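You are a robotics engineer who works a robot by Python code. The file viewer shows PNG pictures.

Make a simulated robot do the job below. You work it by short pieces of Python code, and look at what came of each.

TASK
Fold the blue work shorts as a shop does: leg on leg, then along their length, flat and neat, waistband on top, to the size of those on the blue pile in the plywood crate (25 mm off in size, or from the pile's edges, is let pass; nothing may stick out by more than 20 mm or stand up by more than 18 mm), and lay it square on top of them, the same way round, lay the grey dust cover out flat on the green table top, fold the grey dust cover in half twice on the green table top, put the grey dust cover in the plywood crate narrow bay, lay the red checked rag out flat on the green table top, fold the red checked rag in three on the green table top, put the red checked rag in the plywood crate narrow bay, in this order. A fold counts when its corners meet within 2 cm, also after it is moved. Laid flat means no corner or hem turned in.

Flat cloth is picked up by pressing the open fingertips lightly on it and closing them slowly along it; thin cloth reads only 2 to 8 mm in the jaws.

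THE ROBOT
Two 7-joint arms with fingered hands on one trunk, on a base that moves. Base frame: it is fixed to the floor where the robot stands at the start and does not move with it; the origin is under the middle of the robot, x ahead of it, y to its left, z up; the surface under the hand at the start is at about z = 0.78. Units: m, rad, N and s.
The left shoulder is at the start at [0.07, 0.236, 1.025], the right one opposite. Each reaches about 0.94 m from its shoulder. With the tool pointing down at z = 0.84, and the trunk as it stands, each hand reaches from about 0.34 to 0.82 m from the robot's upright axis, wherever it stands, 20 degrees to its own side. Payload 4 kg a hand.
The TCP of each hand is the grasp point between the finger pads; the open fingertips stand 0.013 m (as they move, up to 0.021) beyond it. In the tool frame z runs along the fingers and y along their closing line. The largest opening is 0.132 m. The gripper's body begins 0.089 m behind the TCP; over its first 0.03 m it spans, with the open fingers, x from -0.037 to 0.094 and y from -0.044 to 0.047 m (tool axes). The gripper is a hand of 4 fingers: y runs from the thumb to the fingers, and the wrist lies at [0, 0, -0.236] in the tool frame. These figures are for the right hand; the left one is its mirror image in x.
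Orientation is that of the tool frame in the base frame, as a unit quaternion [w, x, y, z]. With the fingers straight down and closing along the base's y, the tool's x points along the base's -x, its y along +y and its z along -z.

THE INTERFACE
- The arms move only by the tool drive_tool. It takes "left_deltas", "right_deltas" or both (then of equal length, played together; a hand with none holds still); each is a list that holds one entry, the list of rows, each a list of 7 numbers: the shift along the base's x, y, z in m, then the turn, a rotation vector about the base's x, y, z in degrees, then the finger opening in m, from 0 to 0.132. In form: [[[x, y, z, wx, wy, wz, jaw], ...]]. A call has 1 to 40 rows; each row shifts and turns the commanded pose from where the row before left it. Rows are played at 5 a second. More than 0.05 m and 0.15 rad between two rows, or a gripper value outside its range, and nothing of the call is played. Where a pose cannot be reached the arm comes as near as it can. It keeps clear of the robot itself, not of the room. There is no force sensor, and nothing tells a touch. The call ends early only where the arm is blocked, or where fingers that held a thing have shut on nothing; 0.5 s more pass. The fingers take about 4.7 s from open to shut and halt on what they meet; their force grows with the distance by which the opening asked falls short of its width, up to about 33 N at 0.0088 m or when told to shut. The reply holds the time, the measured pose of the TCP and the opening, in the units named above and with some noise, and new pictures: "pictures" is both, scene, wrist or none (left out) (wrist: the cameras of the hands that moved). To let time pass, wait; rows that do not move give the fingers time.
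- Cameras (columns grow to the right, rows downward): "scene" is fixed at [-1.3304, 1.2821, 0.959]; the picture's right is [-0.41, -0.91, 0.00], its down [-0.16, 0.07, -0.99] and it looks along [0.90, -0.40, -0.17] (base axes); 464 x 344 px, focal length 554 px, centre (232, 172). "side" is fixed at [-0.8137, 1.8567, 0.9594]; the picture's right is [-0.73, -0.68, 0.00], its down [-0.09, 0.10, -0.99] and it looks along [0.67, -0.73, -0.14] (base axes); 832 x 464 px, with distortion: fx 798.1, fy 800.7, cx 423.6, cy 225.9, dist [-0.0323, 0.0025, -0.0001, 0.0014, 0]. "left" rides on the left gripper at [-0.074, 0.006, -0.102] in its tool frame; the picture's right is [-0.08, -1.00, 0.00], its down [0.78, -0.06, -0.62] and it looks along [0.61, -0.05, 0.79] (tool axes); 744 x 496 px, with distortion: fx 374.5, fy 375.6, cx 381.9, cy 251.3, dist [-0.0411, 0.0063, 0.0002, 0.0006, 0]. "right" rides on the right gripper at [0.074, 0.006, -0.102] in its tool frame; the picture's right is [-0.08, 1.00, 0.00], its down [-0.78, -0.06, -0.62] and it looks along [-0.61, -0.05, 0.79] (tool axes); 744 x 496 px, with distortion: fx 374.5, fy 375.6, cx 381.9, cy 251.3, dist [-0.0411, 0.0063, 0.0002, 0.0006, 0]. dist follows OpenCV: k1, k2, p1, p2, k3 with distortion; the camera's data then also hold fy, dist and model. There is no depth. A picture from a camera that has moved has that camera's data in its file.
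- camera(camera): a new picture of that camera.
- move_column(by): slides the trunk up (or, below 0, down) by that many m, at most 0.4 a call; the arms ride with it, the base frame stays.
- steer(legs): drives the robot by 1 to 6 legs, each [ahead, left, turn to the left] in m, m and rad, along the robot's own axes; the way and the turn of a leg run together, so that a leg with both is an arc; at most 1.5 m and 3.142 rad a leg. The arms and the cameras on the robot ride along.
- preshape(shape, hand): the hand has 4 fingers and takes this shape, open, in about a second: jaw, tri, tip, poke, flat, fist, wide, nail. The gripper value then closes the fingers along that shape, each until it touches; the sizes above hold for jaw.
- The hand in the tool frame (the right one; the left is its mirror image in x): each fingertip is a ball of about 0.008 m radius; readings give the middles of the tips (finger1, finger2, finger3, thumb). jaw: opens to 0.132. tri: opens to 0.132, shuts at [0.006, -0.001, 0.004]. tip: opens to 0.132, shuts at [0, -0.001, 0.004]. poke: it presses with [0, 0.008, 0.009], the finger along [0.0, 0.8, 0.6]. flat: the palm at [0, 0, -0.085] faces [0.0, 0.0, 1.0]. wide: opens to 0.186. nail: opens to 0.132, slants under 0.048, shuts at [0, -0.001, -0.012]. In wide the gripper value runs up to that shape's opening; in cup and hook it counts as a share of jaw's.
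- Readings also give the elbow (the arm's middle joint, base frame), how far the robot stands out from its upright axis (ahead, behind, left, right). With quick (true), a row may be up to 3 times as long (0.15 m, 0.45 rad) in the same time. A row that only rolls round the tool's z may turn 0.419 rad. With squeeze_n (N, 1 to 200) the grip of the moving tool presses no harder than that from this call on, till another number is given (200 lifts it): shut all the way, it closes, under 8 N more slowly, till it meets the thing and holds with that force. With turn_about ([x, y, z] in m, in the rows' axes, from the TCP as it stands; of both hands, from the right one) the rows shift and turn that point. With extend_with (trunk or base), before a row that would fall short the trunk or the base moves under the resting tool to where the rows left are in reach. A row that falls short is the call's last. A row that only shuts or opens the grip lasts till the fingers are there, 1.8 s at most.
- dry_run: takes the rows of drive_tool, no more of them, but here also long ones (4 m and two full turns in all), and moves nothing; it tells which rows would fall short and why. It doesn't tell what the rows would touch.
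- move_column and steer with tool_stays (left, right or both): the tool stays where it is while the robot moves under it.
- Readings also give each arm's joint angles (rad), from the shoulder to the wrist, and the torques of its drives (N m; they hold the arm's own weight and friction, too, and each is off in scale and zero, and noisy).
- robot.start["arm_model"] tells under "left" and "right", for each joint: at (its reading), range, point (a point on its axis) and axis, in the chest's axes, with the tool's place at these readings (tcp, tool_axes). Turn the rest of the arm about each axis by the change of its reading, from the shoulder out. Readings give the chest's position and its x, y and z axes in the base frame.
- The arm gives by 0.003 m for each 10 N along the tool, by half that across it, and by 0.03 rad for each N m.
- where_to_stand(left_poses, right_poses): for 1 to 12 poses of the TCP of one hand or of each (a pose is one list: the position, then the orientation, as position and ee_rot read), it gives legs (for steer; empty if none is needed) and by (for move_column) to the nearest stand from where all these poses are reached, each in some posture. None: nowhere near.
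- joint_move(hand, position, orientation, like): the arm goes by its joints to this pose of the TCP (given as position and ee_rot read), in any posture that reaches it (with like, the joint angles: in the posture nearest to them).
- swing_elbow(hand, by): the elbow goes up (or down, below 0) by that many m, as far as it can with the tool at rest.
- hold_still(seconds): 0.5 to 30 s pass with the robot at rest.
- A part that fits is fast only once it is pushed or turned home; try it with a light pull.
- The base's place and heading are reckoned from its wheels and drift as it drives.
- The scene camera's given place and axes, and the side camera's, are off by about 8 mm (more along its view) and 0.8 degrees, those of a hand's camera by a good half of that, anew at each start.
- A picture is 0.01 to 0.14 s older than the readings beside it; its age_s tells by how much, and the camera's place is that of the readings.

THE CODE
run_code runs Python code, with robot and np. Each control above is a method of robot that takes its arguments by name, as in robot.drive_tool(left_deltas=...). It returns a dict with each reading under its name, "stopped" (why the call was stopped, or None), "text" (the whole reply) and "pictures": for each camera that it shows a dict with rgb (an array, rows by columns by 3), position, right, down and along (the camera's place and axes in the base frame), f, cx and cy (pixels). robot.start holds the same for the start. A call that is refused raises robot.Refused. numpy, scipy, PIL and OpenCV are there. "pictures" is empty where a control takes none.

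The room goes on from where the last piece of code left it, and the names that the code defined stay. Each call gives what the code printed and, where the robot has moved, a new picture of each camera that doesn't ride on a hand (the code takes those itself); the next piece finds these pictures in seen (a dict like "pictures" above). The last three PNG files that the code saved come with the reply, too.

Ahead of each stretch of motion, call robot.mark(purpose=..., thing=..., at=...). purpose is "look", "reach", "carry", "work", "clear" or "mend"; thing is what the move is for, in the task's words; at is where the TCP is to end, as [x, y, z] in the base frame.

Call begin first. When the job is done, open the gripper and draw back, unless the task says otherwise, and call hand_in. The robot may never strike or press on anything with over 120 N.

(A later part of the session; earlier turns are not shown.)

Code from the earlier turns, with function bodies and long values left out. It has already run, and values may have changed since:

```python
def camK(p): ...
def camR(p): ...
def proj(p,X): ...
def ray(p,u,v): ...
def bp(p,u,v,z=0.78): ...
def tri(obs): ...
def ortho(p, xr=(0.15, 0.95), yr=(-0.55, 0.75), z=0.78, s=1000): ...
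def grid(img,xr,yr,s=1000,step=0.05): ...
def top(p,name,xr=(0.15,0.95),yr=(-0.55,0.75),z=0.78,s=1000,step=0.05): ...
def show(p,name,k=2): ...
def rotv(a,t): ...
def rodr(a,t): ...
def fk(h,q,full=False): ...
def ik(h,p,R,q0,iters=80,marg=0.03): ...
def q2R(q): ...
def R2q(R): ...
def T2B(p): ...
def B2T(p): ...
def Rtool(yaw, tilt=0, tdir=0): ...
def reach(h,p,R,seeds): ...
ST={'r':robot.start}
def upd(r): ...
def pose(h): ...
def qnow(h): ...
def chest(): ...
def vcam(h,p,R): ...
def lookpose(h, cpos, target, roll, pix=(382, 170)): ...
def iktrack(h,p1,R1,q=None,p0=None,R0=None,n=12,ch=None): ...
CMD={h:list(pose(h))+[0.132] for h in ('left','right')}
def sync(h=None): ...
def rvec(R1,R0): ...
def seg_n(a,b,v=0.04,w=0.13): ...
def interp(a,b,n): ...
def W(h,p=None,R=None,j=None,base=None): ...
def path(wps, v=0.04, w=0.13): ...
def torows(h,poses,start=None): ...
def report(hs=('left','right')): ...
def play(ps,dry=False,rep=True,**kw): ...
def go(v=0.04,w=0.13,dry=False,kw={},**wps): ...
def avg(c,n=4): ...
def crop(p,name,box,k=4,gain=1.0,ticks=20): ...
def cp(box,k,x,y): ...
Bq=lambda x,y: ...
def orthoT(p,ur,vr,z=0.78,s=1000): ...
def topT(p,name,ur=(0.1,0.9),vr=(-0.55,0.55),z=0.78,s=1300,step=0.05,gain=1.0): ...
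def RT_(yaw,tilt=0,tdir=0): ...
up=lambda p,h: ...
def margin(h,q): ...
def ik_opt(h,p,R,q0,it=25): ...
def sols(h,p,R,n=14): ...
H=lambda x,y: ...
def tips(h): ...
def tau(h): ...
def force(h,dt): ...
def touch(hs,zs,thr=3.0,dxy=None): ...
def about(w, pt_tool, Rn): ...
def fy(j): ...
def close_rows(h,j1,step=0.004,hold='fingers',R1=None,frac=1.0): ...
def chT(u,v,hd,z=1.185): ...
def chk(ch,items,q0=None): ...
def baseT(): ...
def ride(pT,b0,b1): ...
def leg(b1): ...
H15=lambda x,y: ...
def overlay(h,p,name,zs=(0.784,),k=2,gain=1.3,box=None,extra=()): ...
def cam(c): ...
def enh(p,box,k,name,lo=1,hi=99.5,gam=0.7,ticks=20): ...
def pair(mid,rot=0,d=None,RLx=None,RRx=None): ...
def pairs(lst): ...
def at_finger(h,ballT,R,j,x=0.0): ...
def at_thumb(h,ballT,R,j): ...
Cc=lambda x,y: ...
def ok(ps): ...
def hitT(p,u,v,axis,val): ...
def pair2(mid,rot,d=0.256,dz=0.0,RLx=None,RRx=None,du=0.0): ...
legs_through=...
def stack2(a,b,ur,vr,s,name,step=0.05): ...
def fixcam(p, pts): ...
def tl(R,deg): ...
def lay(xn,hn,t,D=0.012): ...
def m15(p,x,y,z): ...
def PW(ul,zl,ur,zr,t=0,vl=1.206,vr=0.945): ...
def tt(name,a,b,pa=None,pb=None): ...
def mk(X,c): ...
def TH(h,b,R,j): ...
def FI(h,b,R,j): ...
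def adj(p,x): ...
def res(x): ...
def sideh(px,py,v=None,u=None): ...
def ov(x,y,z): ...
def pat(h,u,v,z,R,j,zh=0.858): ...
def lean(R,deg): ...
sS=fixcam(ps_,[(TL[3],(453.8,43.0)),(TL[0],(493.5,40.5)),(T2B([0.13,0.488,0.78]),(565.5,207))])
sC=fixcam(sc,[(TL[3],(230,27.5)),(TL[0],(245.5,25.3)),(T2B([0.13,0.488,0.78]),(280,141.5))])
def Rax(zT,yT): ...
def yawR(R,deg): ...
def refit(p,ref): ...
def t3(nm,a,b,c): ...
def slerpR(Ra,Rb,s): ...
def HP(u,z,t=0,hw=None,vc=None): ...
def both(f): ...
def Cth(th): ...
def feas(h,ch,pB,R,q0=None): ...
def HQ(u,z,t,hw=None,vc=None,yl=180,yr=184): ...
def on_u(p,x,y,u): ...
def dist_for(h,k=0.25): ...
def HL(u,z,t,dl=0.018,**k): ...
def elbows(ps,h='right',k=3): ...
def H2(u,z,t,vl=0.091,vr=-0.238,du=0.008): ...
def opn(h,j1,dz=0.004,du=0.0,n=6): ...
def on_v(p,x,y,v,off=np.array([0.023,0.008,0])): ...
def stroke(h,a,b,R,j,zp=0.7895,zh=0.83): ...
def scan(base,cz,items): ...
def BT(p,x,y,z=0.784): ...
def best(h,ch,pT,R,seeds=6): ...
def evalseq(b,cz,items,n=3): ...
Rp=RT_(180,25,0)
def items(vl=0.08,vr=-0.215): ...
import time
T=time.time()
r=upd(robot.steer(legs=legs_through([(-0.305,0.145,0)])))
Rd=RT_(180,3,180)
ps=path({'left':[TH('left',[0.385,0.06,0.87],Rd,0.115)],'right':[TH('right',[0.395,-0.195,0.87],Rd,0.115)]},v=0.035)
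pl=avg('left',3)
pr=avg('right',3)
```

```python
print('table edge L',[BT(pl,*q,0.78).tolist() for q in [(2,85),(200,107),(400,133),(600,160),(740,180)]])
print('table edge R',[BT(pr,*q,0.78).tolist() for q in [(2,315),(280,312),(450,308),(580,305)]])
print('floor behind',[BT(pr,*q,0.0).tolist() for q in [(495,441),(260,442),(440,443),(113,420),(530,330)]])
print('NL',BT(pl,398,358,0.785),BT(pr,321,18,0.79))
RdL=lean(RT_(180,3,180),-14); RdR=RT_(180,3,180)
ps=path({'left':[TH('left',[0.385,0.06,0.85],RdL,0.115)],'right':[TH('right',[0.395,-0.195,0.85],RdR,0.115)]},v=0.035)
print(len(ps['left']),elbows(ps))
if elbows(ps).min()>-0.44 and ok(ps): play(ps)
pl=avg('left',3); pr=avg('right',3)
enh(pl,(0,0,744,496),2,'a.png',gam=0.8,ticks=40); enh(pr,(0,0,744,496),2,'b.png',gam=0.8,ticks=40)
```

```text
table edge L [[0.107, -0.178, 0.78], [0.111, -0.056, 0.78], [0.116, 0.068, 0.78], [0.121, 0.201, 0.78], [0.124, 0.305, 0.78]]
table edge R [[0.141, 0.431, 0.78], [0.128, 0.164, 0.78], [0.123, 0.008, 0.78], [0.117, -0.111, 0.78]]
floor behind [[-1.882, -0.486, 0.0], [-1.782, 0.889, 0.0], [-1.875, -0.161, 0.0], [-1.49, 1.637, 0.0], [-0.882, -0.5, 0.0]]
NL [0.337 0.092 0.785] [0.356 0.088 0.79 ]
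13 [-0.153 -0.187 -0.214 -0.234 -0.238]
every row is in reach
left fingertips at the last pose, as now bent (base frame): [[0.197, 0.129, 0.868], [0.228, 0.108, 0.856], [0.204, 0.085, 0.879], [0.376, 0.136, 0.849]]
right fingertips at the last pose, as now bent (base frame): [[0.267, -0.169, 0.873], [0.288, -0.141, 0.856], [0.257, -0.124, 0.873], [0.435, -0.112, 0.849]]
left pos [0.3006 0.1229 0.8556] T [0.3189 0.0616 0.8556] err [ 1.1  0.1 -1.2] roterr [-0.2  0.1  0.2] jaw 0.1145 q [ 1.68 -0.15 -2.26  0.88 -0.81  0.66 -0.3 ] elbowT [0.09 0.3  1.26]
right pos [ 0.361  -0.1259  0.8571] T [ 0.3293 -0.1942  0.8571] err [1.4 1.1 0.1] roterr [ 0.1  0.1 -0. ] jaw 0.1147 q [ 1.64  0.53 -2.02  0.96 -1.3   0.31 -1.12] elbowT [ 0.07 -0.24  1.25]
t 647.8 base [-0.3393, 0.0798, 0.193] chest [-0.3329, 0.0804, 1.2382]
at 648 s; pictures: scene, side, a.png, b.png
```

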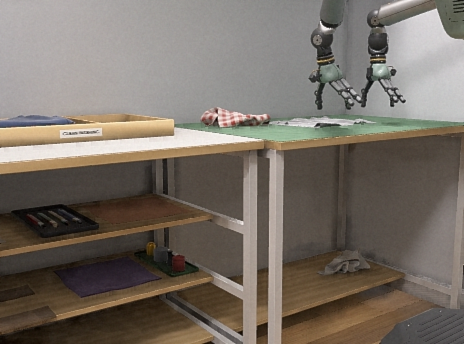

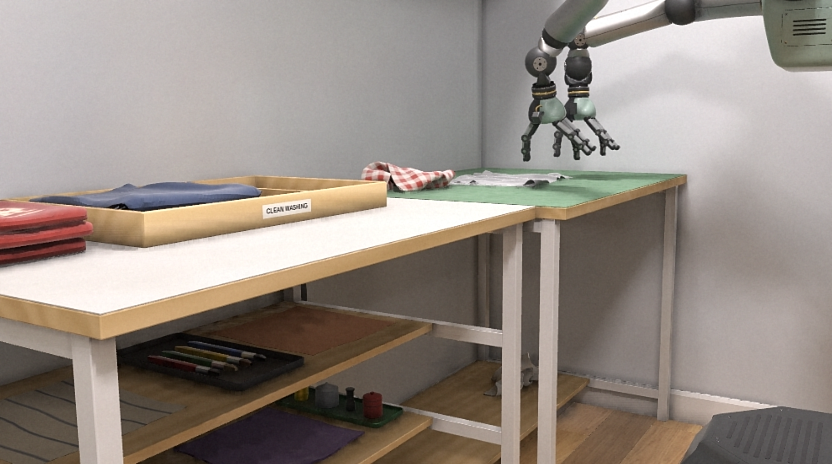

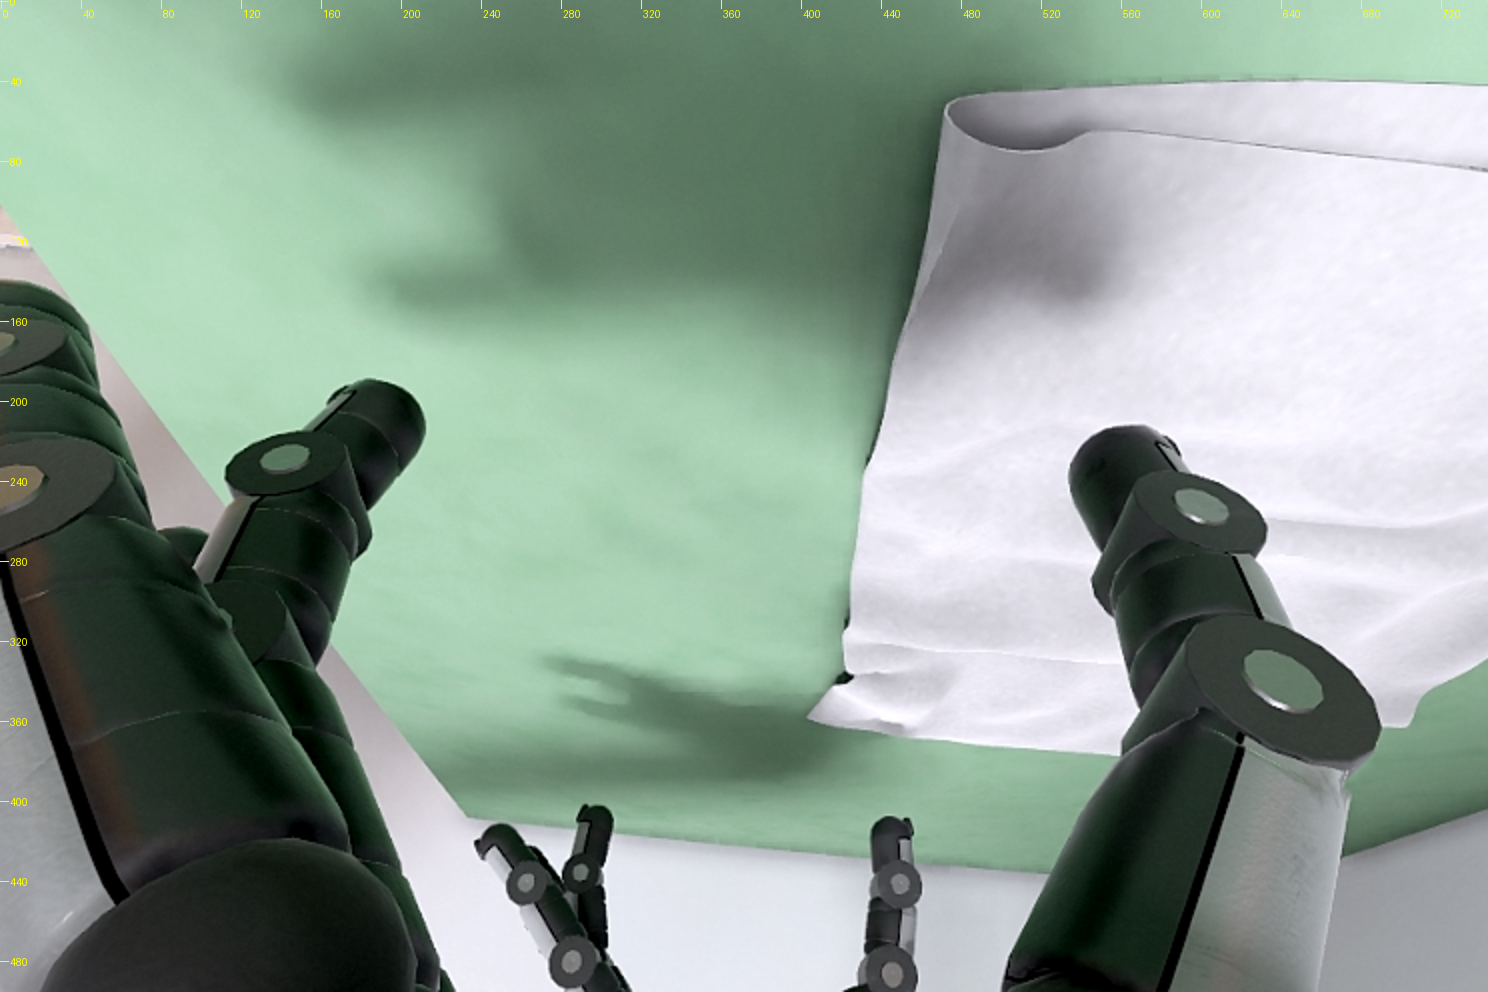

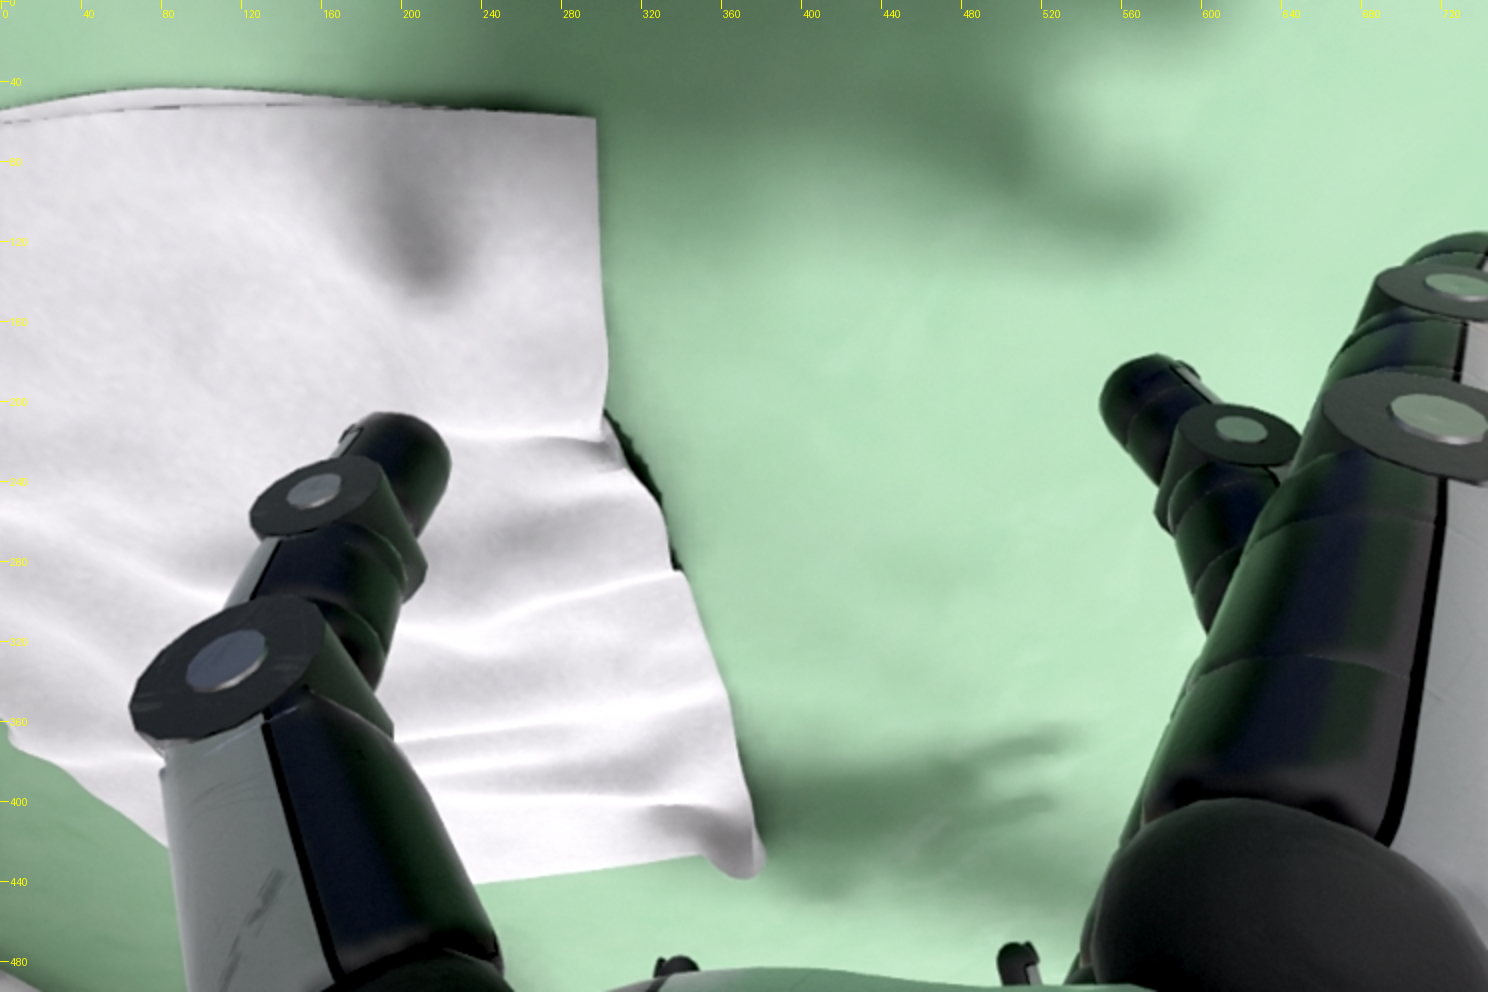

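```python
print('NL nose',BT(pl,473,53,0.787),'bot edge',BT(pl,600,42,0.782),BT(pl,740,42,0.782),'top edge',BT(pl,600,70,0.785),'NR',BT(pr,298,59,0.784),'R edge',BT(pr,100,44,0.782),BT(pr,100,53,0.785))
robot.mark(purpose='carry',thing='grey dust cover',at=list(map(float,T2B([0.06,-0.15,0.795]))))
t0={h:tau(h) for h in ['left','right']}
bl=[0.385,0.058]; br=[0.393,-0.195]; zp=0.7868
ps=path({'left':[TH('left',bl+[0.797],RdL,0.115),TH('left',bl+[zp],RdL,0.115),TH('left',[bl[0]-0.03,bl[1],zp],RdL,0.118)],
         'right':[TH('right',br+[0.797],RdR,0.115),TH('right',br+[zp],RdR,0.115),TH('right',[br[0]-0.03,br[1],zp],RdR,0.118)]},v=[0.015,0.003,0.006])
if ok(ps): play(ps)
for h in ['left','right']: print(h,np.round([B2T(t) for t in tips(h)],4)[[1,3]])
print({h:np.round(force(h,tau(h)-t0[h]),1) for h in t0})
pl=avg('left',3); pr=avg('right',3)
enh(pl,(0,0,744,496),2,'a.png',gam=0.8,ticks=40); enh(pr,(0,0,744,496),2,'b.png',gam=0.8,ticks=40)
ps_=refit(avg('side',8),sS); crop(ps_,'c.png',(430,150,630,210),7,1.0)
```

```text
NL nose [0.349 0.094 0.787] bot edge [0.396 0.102 0.782] [0.447 0.108 0.782] top edge [0.4   0.093 0.785] NR [ 0.358 -0.234  0.784] R edge [ 0.44  -0.249  0.782] [ 0.44  -0.246  0.785]
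every row is in reach
left fingertips at the last pose, as now bent (base frame): [[0.165, 0.121, 0.805], [0.207, 0.102, 0.792], [0.177, 0.077, 0.814], [0.337, 0.126, 0.786]]
right fingertips at the last pose, as now bent (base frame): [[0.237, -0.175, 0.807], [0.264, -0.146, 0.793], [0.226, -0.13, 0.809], [0.393, -0.12, 0.787]]
left pos [0.2717 0.1156 0.7949] T [0.2891 0.0601 0.7949] err [2.7 0.9 1.2] roterr [-0.1 -0.5  0.3] jaw 0.119 q [ 1.57 -0.11 -2.19  0.95 -0.8   0.47 -0.32] elbowT [0.1  0.32 1.22]
right pos [ 0.3299 -0.1318  0.7964] T [ 0.2977 -0.1939  0.7964] err [3.1 1.8 2.5] roterr [ 0.3 -0.4 -0. ] jaw 0.1186 q [ 1.54  0.62 -1.99  1.11 -1.2   0.19 -1.04] elbowT [ 0.05 -0.27  1.22]
t 651.1 base [-0.3392, 0.0798, 0.193] chest [-0.3333, 0.0802, 1.2392]
left [[0.2214 0.0597 0.7923]
 [0.3586 0.0585 0.7882]]
right [[ 0.2301 -0.1942  0.7945]
 [ 0.3661 -0.1948  0.7897]]
{'left': array([4.9, 0.7, 2.4]), 'right': array([ 3.7, -0.3,  1.3])}
at 651 s; pictures: scene, side, a.png, b.png, c.png
```

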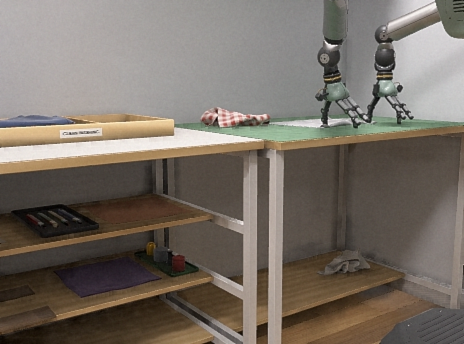

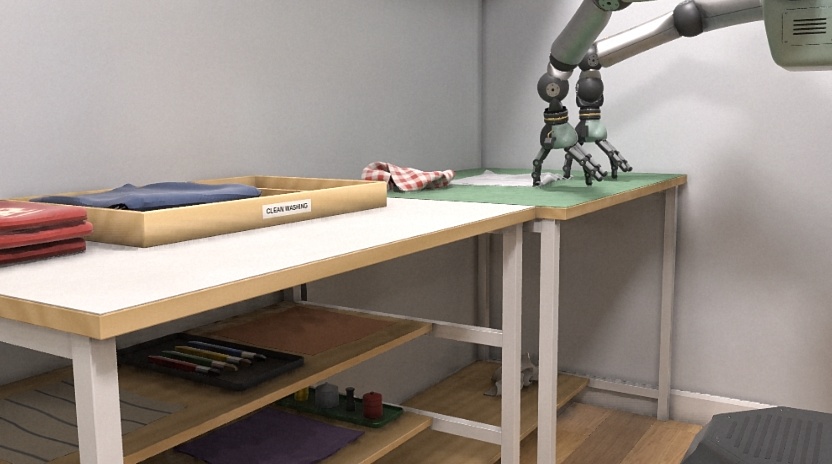

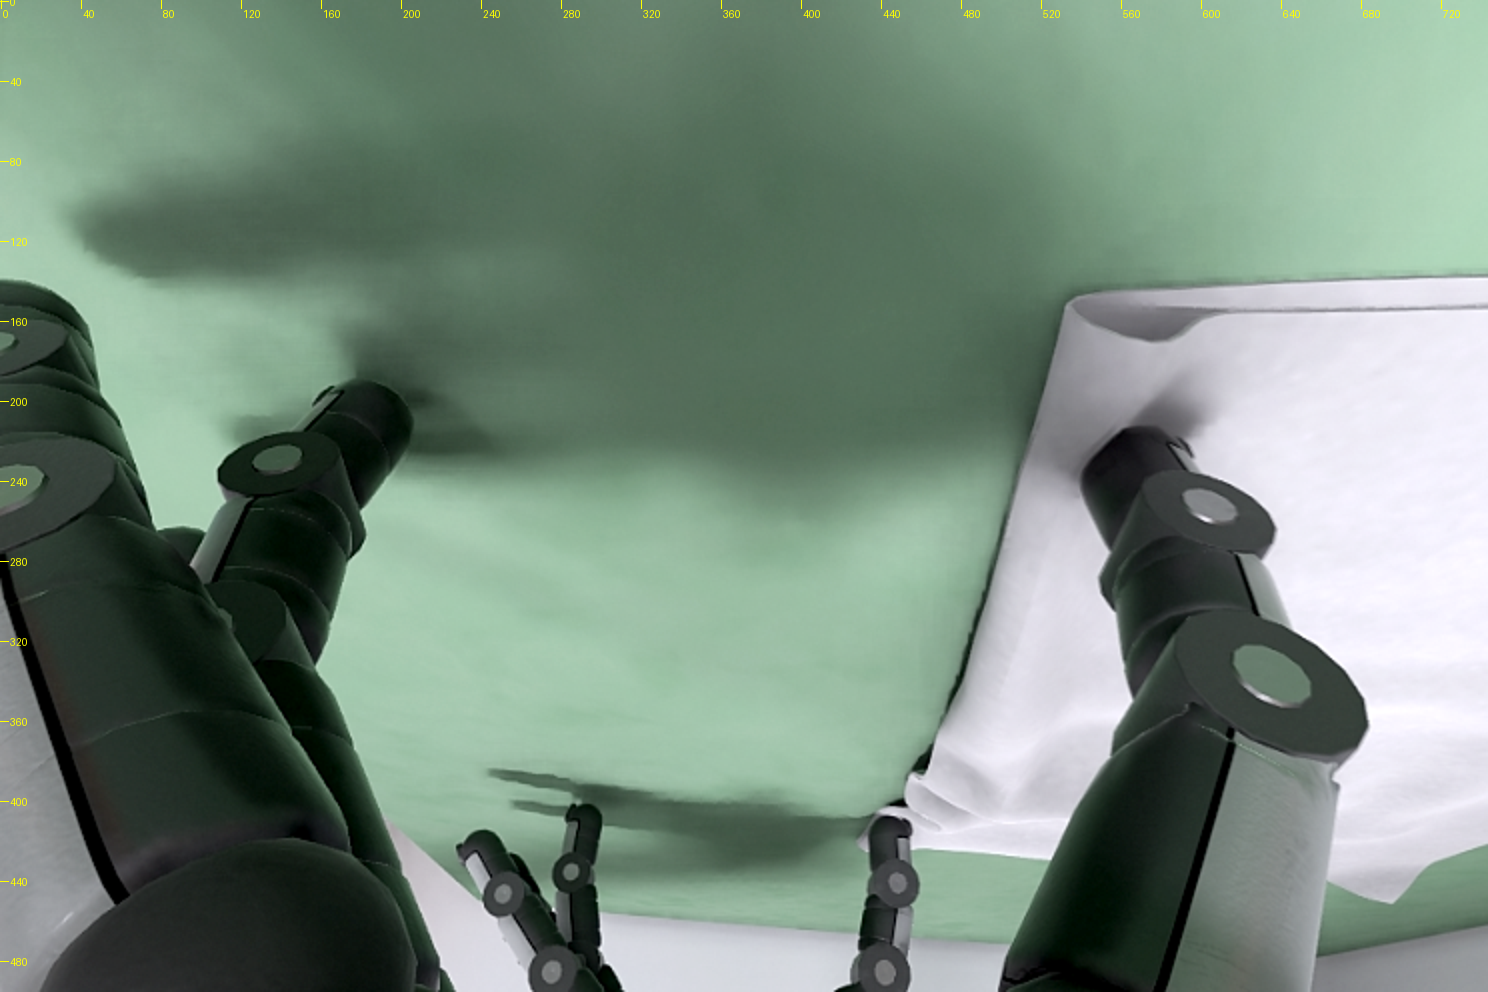

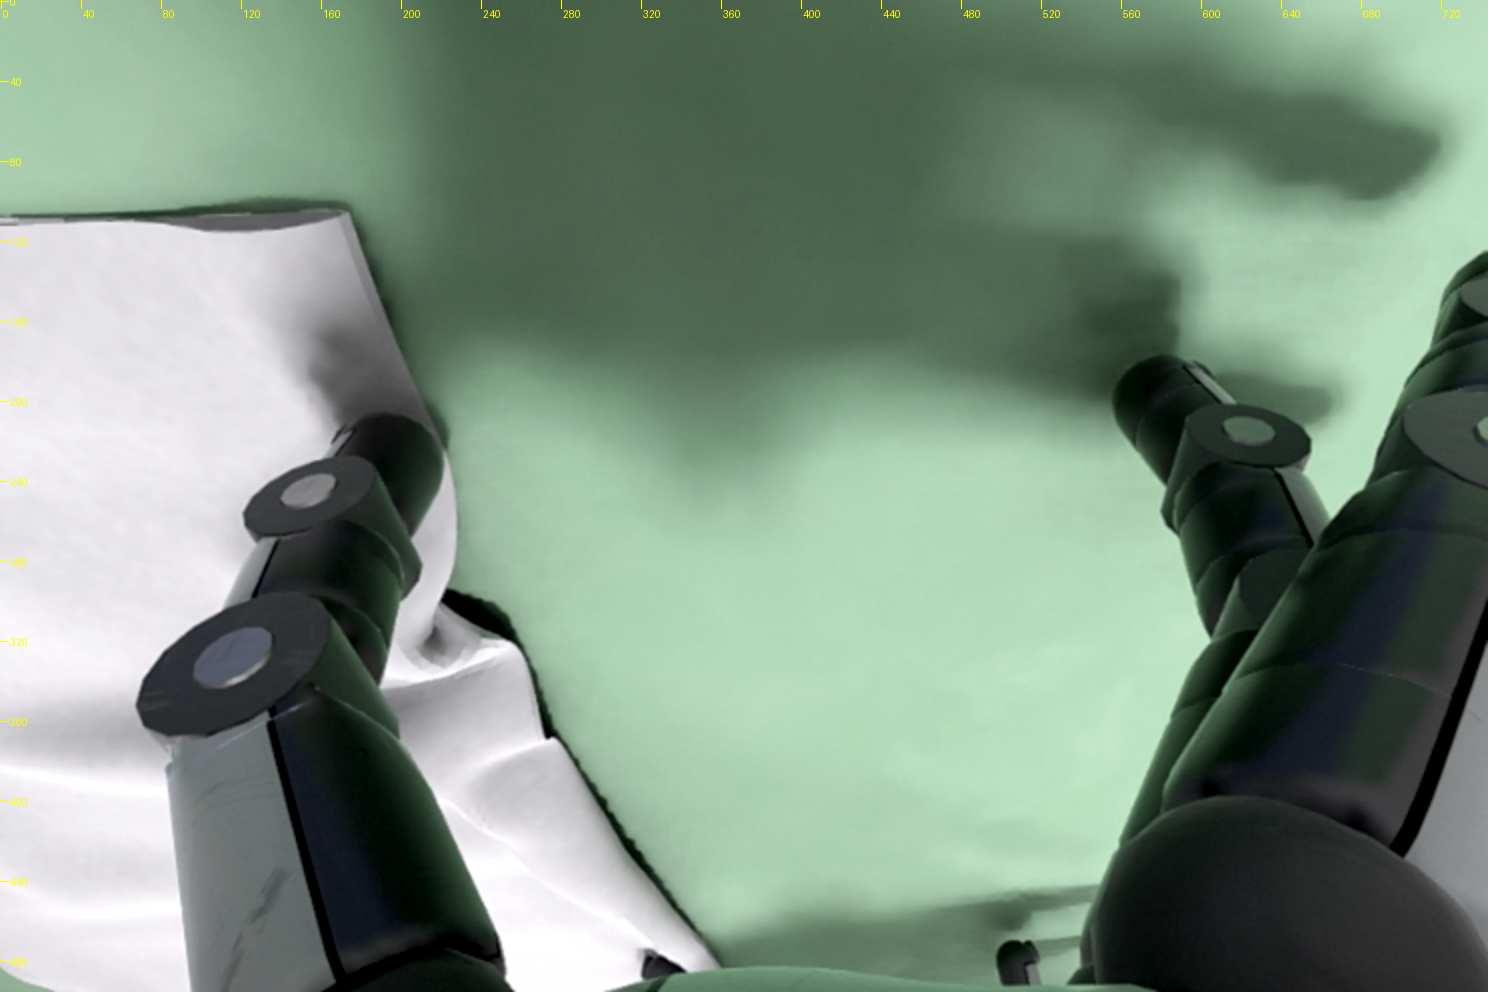

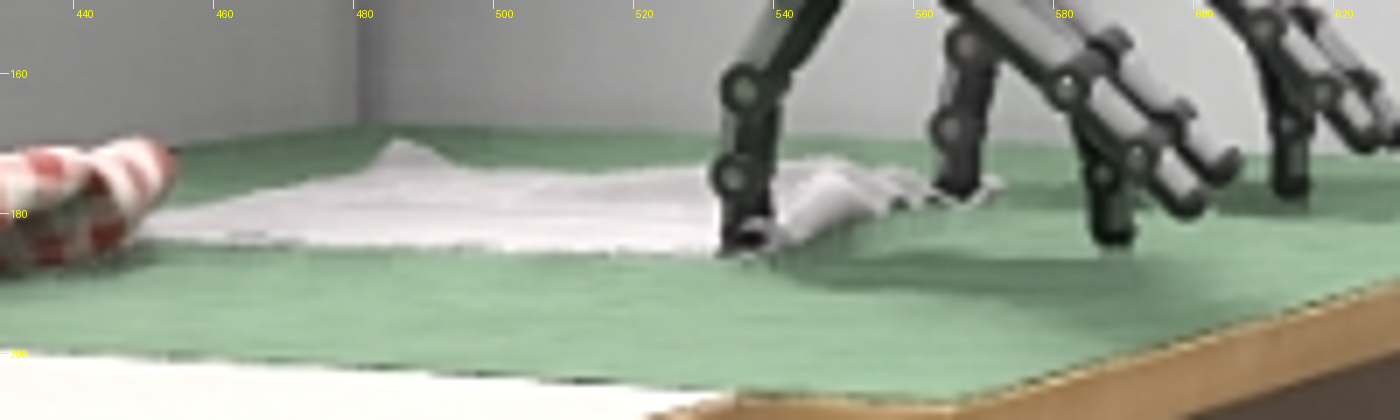

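```python
print('NL nose',BT(pl,533,155,0.787),'NR',BT(pr,173,106,0.786),'FR top',BT(pl,696,451,0.797),'FL?',BT(pr,0,485,0.785))
print('near edge',[BT(pr,*q,0.785).tolist() for q in [(215,205),(228,265),(222,300),(255,320),(275,368),(320,435),(358,482)]])
print('near edge',[BT(pl,*q,0.785).tolist() for q in [(515,215),(497,285),(470,360)]])
ps_=refit(avg('side',8),sS); crop(ps_,'c.png',(430,165,570,195),10,1.0,ticks=10)
pc_=refit(avg('scene',10),sC); crop(pc_,'b.png',(260,105,380,140),11,1.2,ticks=10)
```

```text
NL nose [0.331 0.092 0.787] NR [ 0.356 -0.236  0.786] FR top [ 0.602 -0.202  0.797] FL? [0.603 0.016 0.785]
near edge [[0.356, -0.201, 0.785], [0.36, -0.174, 0.785], [0.369, -0.155, 0.785], [0.359, -0.141, 0.785], [0.359, -0.104, 0.785], [0.349, -0.03, 0.785], [0.335, 0.049, 0.785]]
near edge [[0.336, 0.066, 0.785], [0.343, 0.023, 0.785], [0.352, -0.06, 0.785]]
at 651 s; pictures: c.png, b.png
```

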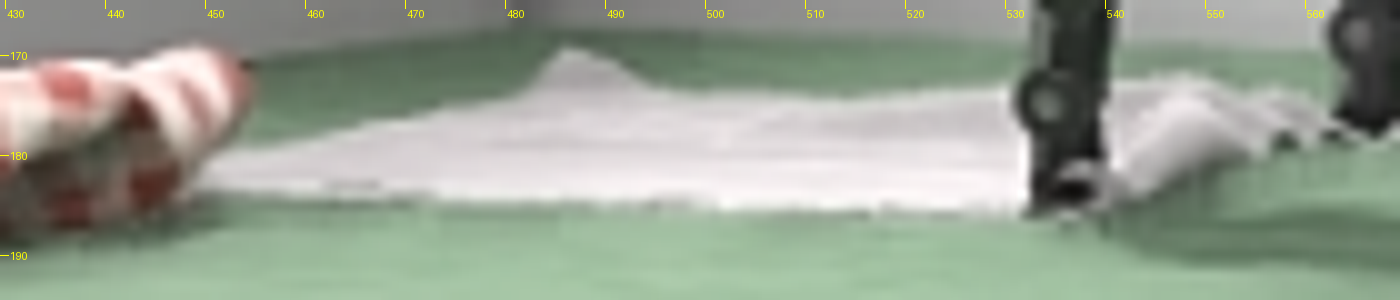

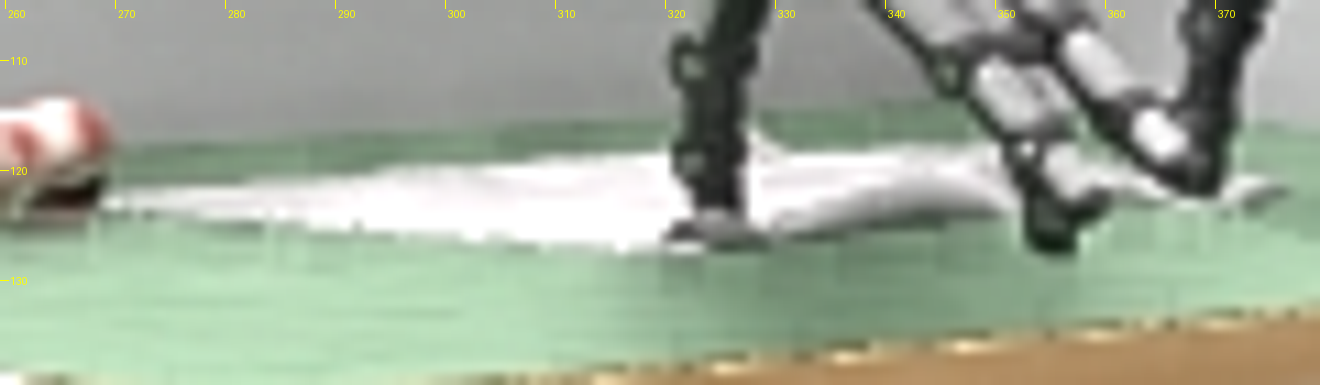

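```python
robot.mark(purpose='mend',thing='grey dust cover',at=list(map(float,T2B([0.32,0.06,0.83]))))
ps=path({'left':[TH('left',[0.386,bl[1],zp],RdL,0.121),TH('left',[0.386,bl[1],0.80],RdL,0.124),TH('left',[0.386,bl[1],0.84],RdL,0.124)],
         'right':[TH('right',[0.364,br[1],0.80],RdR,0.121),TH('right',[0.364,br[1],0.82],RdR,0.124),TH('right',[0.375,br[1],0.85],RdR,0.124)]},v=[0.005,0.005,0.02])
if ok(ps): play(ps)
pl=avg('left',3); pr=avg('right',3)
enh(pl,(300,0,744,496),2,'a.png',gam=0.8,ticks=20); enh(pr,(0,0,444,496),2,'b.png',gam=0.8,ticks=20)
ps_=refit(avg('side',8),sS); crop(ps_,'c.png',(430,165,570,195),10,1.0,ticks=10)
b=baseT(); cz=ST['r']['chest position'][2]
for yl,yr in [(315,45),(335,25)]:
    f=lambda y,s,v,v2:[([0.36,v,0.795],lean(RT_(y),s)),([0.2,v,0.92],RT_(y)),([0.07,(v+v2)/2,1.09],RT_(y)),([0.07,v2,0.98],RT_(y)),([0.365,v2,0.80],RT_(y))]
    scan(b,cz,{'left':f(yl,-8,0.08,0.30),'right':f(yr,0,-0.22,0.0)})
```

```text
every row is in reach
left fingertips at the last pose, as now bent (base frame): [[0.193, 0.126, 0.859], [0.232, 0.107, 0.846], [0.204, 0.082, 0.868], [0.366, 0.132, 0.84]]
right fingertips at the last pose, as now bent (base frame): [[0.242, -0.174, 0.875], [0.271, -0.144, 0.856], [0.232, -0.129, 0.876], [0.404, -0.118, 0.85]]
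left pos [0.2978 0.1197 0.847 ] T [0.3155 0.059  0.847 ] err [ 1.3 -0.5 -0. ] roterr [-0.1  0.1  0.3] jaw 0.122 q [ 1.64 -0.15 -2.2   0.85 -0.86  0.61 -0.36] elbowT [0.09 0.3  1.25]
right pos [ 0.3366 -0.1312  0.8573] T [ 0.3044 -0.1946  0.8573] err [1.  0.6 0. ] roterr [ 0.2  0.  -0.2] jaw 0.1224 q [ 1.64  0.63 -1.97  1.13 -1.31  0.23 -1.06] elbowT [ 0.05 -0.27  1.25]
t 654.4 base [-0.3393, 0.0798, 0.193] chest [-0.333, 0.0799, 1.2391]
(np.float64(-0.310888584371045), np.float64(0.1436011772506328), np.float64(-0.09007574732168067)) 1.2391 
    l ['0.006/0.03', '0.000/0.34', '0.000/0.35', '0.000/0.17', '0.000/0.36']
    r ['0.000/0.35/-0.21', '0.000/0.21/-0.36', '0.000/0.14/-0.35', '0.000/0.18/-0.26', '0.000/0.36/-0.09']
(np.float64(-0.310888584371045), np.float64(0.1436011772506328), np.float64(-0.09007574732168067)) 1.2391 
    l ['0.006/0.03', '0.000/0.31', '0.000/0.05', '0.000/0.17', '0.000/0.35']
    r ['0.000/0.35/-0.21', '0.000/0.21/-0.36', '0.000/0.14/-0.35', '0.000/0.18/-0.26', '0.000/0.35/-0.09']
at 654 s; pictures: scene, side, a.png, b.png, c.png
```

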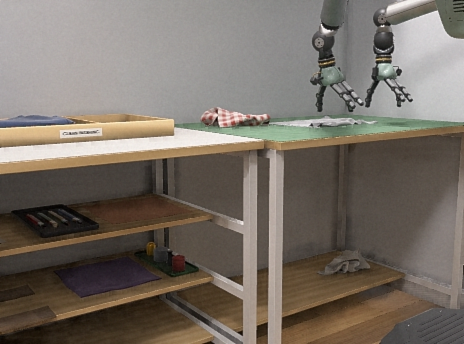

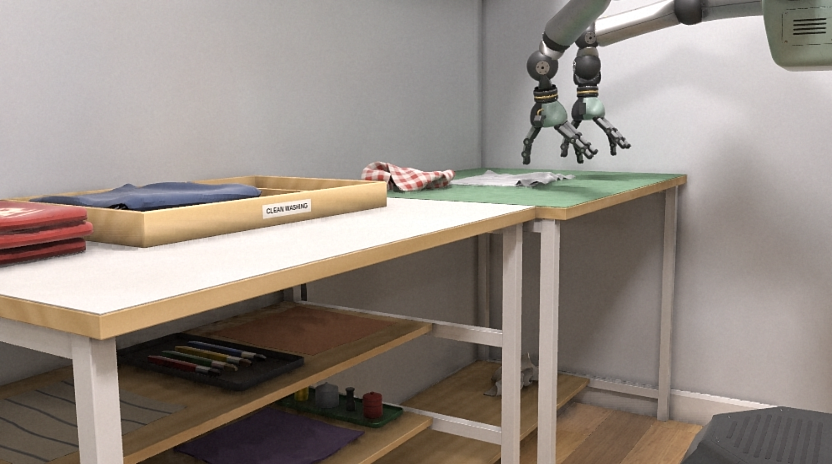

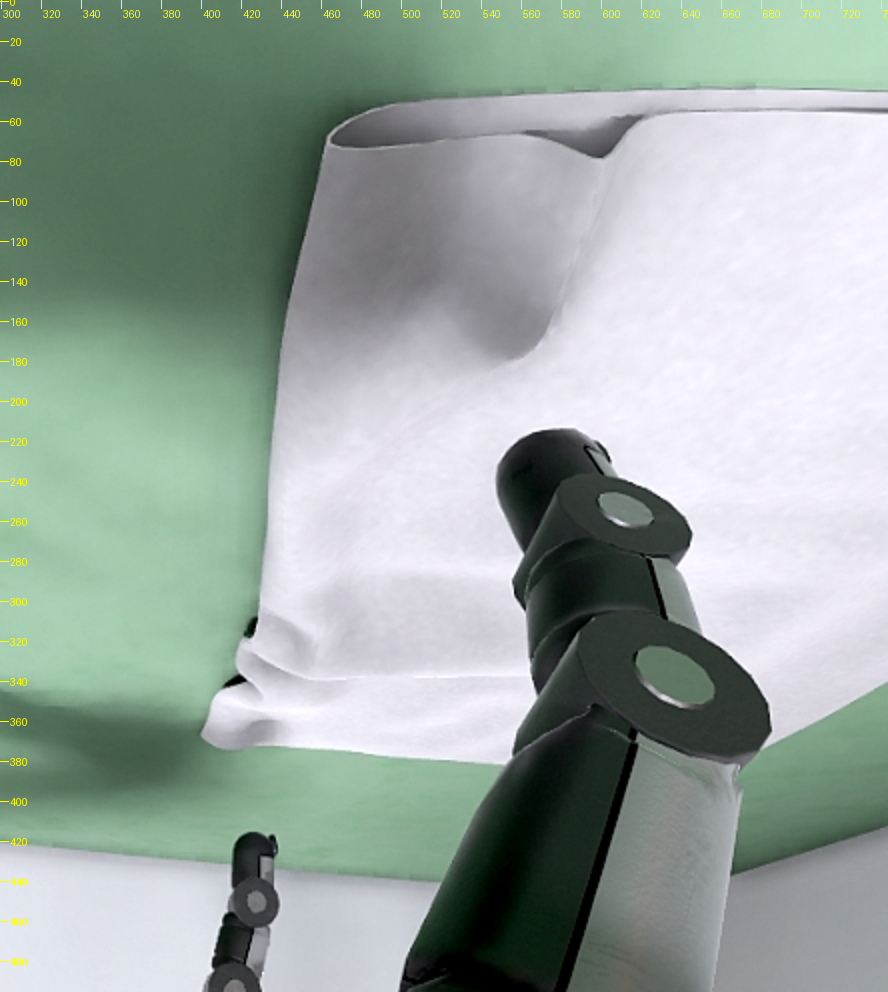

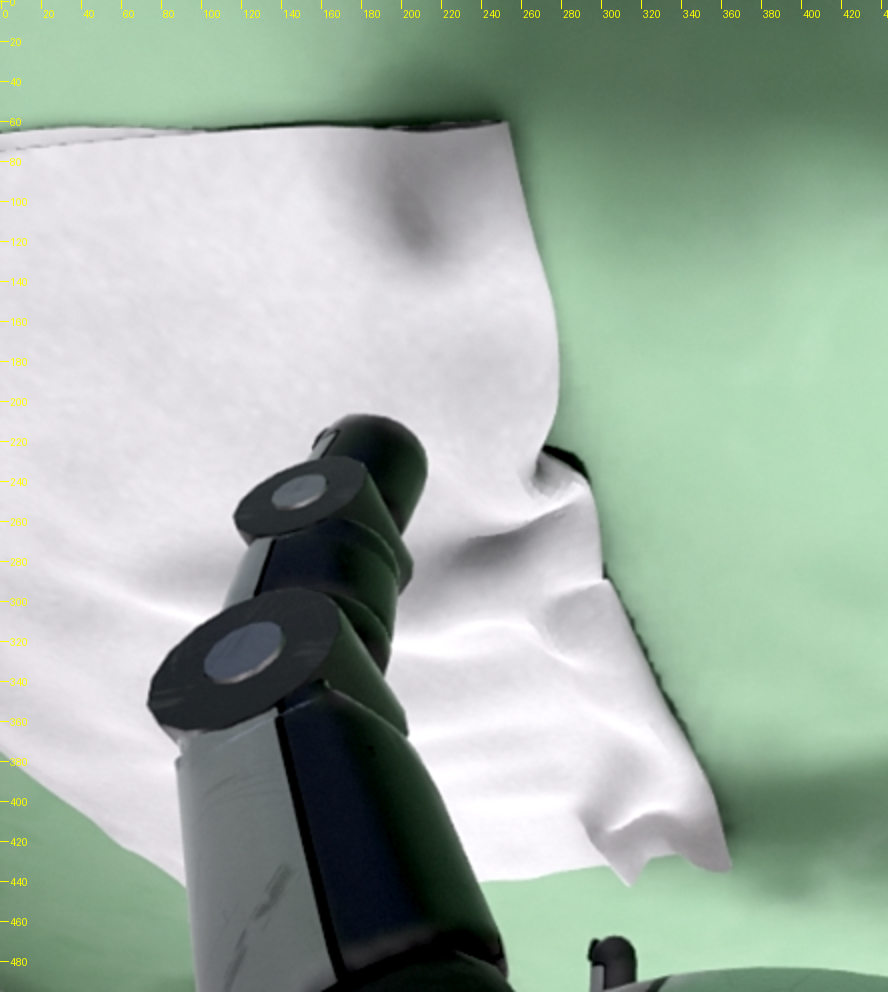

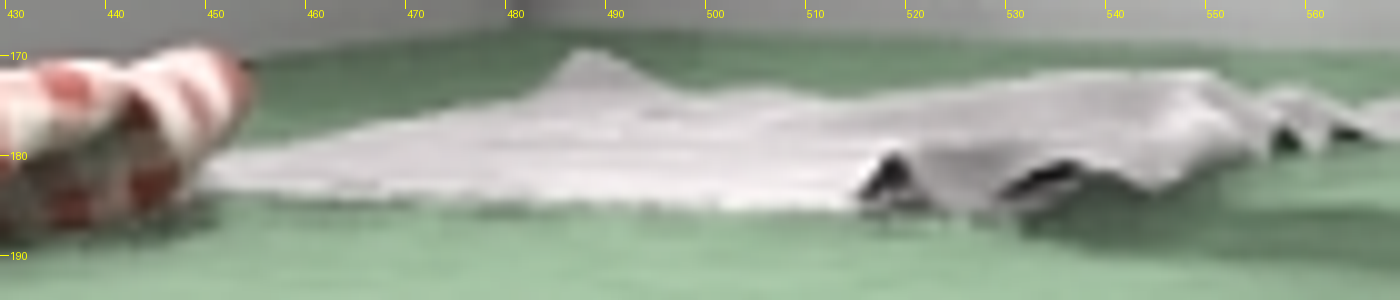

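```python
NL=tt('NL',(463,70),(364,434)); NR=tt('NR',(400,368),(253,61))
for z in [0.785,0.792,0.80]: print(z,'NL',BT(pl,463,70,z),'NR',BT(pr,253,61,z))
print('edge L',[BT(pl,*q,0.79).tolist() for q in [(453,115),(442,160),(435,220)]],'side',BT(pl,500,50,0.783),BT(pl,600,45,0.782))
print('edge R',[BT(pr,*q,0.786).tolist() for q in [(265,110),(277,160),(279,190)]],'side',BT(pr,150,62,0.784))
X,e=tri([(ps_,537.5,181.2),(pl,463,70)]); print(B2T(X),e)
```

```text
NL [0.341 0.089 0.788] [array([-1.2, -0.3]), array([-0.5,  0.1])]
NR [ 0.352 -0.235  0.779] [array([1.2, 0.4]), array([ 3. , -0.5])]
0.785 NL [0.342 0.088 0.785] NR [ 0.352 -0.236  0.785]
0.792 NL [0.341 0.091 0.792] NR [ 0.35  -0.237  0.792]
0.8 NL [0.339 0.095 0.8  ] NR [ 0.348 -0.238  0.8  ]
edge L [[0.341, 0.072, 0.79], [0.341, 0.049, 0.79], [0.345, 0.009, 0.79]] side [0.354 0.096 0.783] [0.389 0.101 0.782]
edge R [[0.352, -0.215, 0.786], [0.353, -0.191, 0.786], [0.356, -0.174, 0.786]] side [ 0.396 -0.24   0.784]
[0.3461 0.0925 0.7904] [array([ 2.2, -0.1]), array([15.4, -4.5])]
at 654 s; pictures: none, as the robot has not moved
```

```python
RaL=RT_(325,1.5,145+180); RaR=RT_(35,1.5,35)
print(np.round(B2T(RaL[:,1]),3),np.round(B2T(RaR[:,1]),3))
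for b in [(-0.30,0.07,0),(-0.29,0.09,0),(-0.31,0.1436,-10)]:
    f=lambda R,v,v2:[([0.355,v,0.795],R),([0.2,v*0.7+v2*0.3,0.92],R),([0.075,v2,1.09],R),([0.075,v2,0.98],R),([0.365,v2,0.80],R)]
    scan(b,1.239,{'left':f(RaL,0.07,0.24),'right':f(RaR,-0.215,-0.06)})
```

```text
[ 0.819 -0.573  0.026] [0.819 0.573 0.026]
(-0.3, 0.07, 0) 1.239 
    l ['0.000/0.17', '0.000/0.37', '0.000/0.16', '0.000/0.12', '0.000/0.37']
    r ['0.000/0.36/-0.29', '0.000/0.30/-0.38', '0.000/0.20/-0.34', '0.000/0.16/-0.33', '0.000/0.37/-0.18']
(-0.29, 0.09, 0) 1.239 
    l ['0.000/0.15', '0.000/0.37', '0.000/0.14', '0.000/0.10', '0.000/0.37']
    r ['0.000/0.36/-0.29', '0.000/0.28/-0.38', '0.000/0.14/-0.34', '0.000/0.10/-0.33', '0.000/0.37/-0.19']
(-0.31, 0.1436, -10) 1.239 
    l ['0.000/0.26', '0.000/0.35', '0.000/0.12', '0.000/0.08', '0.000/0.38']
    r ['0.000/0.03/-0.16', '0.000/0.32/-0.32', '0.000/0.32/-0.30', '0.000/0.29/-0.30', '0.001/0.03/-0.08']
at 654 s; pictures: none, as the robot has not moved
```

```python
RaL=RT_(325,1,325); RaR=RT_(35,1,35); j=0.044
robot.mark(purpose='reach',thing='grey dust cover',at=list(map(float,T2B([0.35,-0.225,0.80]))))
r=upd(robot.steer(legs=legs_through([(-0.305,0.07,0)]))); print(r.get('stopped'),baseT()); sync()
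FL_=[0.366,0.061]; FR_=[0.376,-0.207]
ps=path({'left':[FI('left',FL_+[0.86],RT_(290),0.06),FI('left',FL_+[0.822],RaL,j)],'right':[FI('right',FR_+[0.86],RT_(70),0.06),FI('right',FR_+[0.822],RaR,j)]},v=0.03,w=0.14)
print(len(ps['left']),elbows(ps))
if elbows(ps).min()>-0.44 and ok(ps): play(ps)
for h in ['left','right']: print(h,np.round([B2T(t) for t in tips(h)],4)[[1,3]])
pl=avg('left',3); pr=avg('right',3)
enh(pl,(0,0,744,496),2,'a.png',gam=0.8,ticks=40); enh(pr,(0,0,744,496),2,'b.png',gam=0.8,ticks=40)
```

```text
None (np.float64(-0.3046783887101671), np.float64(0.06903889811531119), np.float64(-0.0788354058013141))
19 [-0.33  -0.321 -0.311 -0.299 -0.291 -0.296 -0.297]
every row is in reach
left fingertips at the last pose, as now bent (base frame): [[0.405, 0.081, 0.841], [0.385, 0.115, 0.823], [0.421, 0.124, 0.839], [0.255, 0.172, 0.823]]
right fingertips at the last pose, as now bent (base frame): [[0.442, -0.061, 0.841], [0.436, -0.101, 0.823], [0.476, -0.093, 0.842], [0.338, -0.203, 0.822]]
left pos [0.3215 0.1429 0.8269] T [0.3433 0.0771 0.8269] err [ 1.6 -0.5  0.4] roterr [0.2 0.1 0. ] jaw 0.0437 q [ 1.5  -0.14 -1.92  0.61 -1.3   0.22  1.76] elbowT [0.1  0.23 1.21]
right pos [ 0.3879 -0.1505  0.8277] T [ 0.3509 -0.2236  0.8277] err [-0.9  0.2  1.2] roterr [-0.1  0.4  0.1] jaw 0.0409 q [ 1.52  0.49 -1.86  0.94 -1.28  0.15  1.44] elbowT [ 0.08 -0.3   1.22]
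t 660.4 base [-0.3148, 0.0107, 0.2] chest [-0.3124, 0.0091, 1.2395]
left [[0.3664 0.0611 0.8226]
 [0.3167 0.0957 0.8221]]
right [[ 0.3715 -0.2092  0.8224]
 [ 0.3258 -0.2414  0.8246]]
at 660 s; pictures: scene, side, a.png, b.png
```

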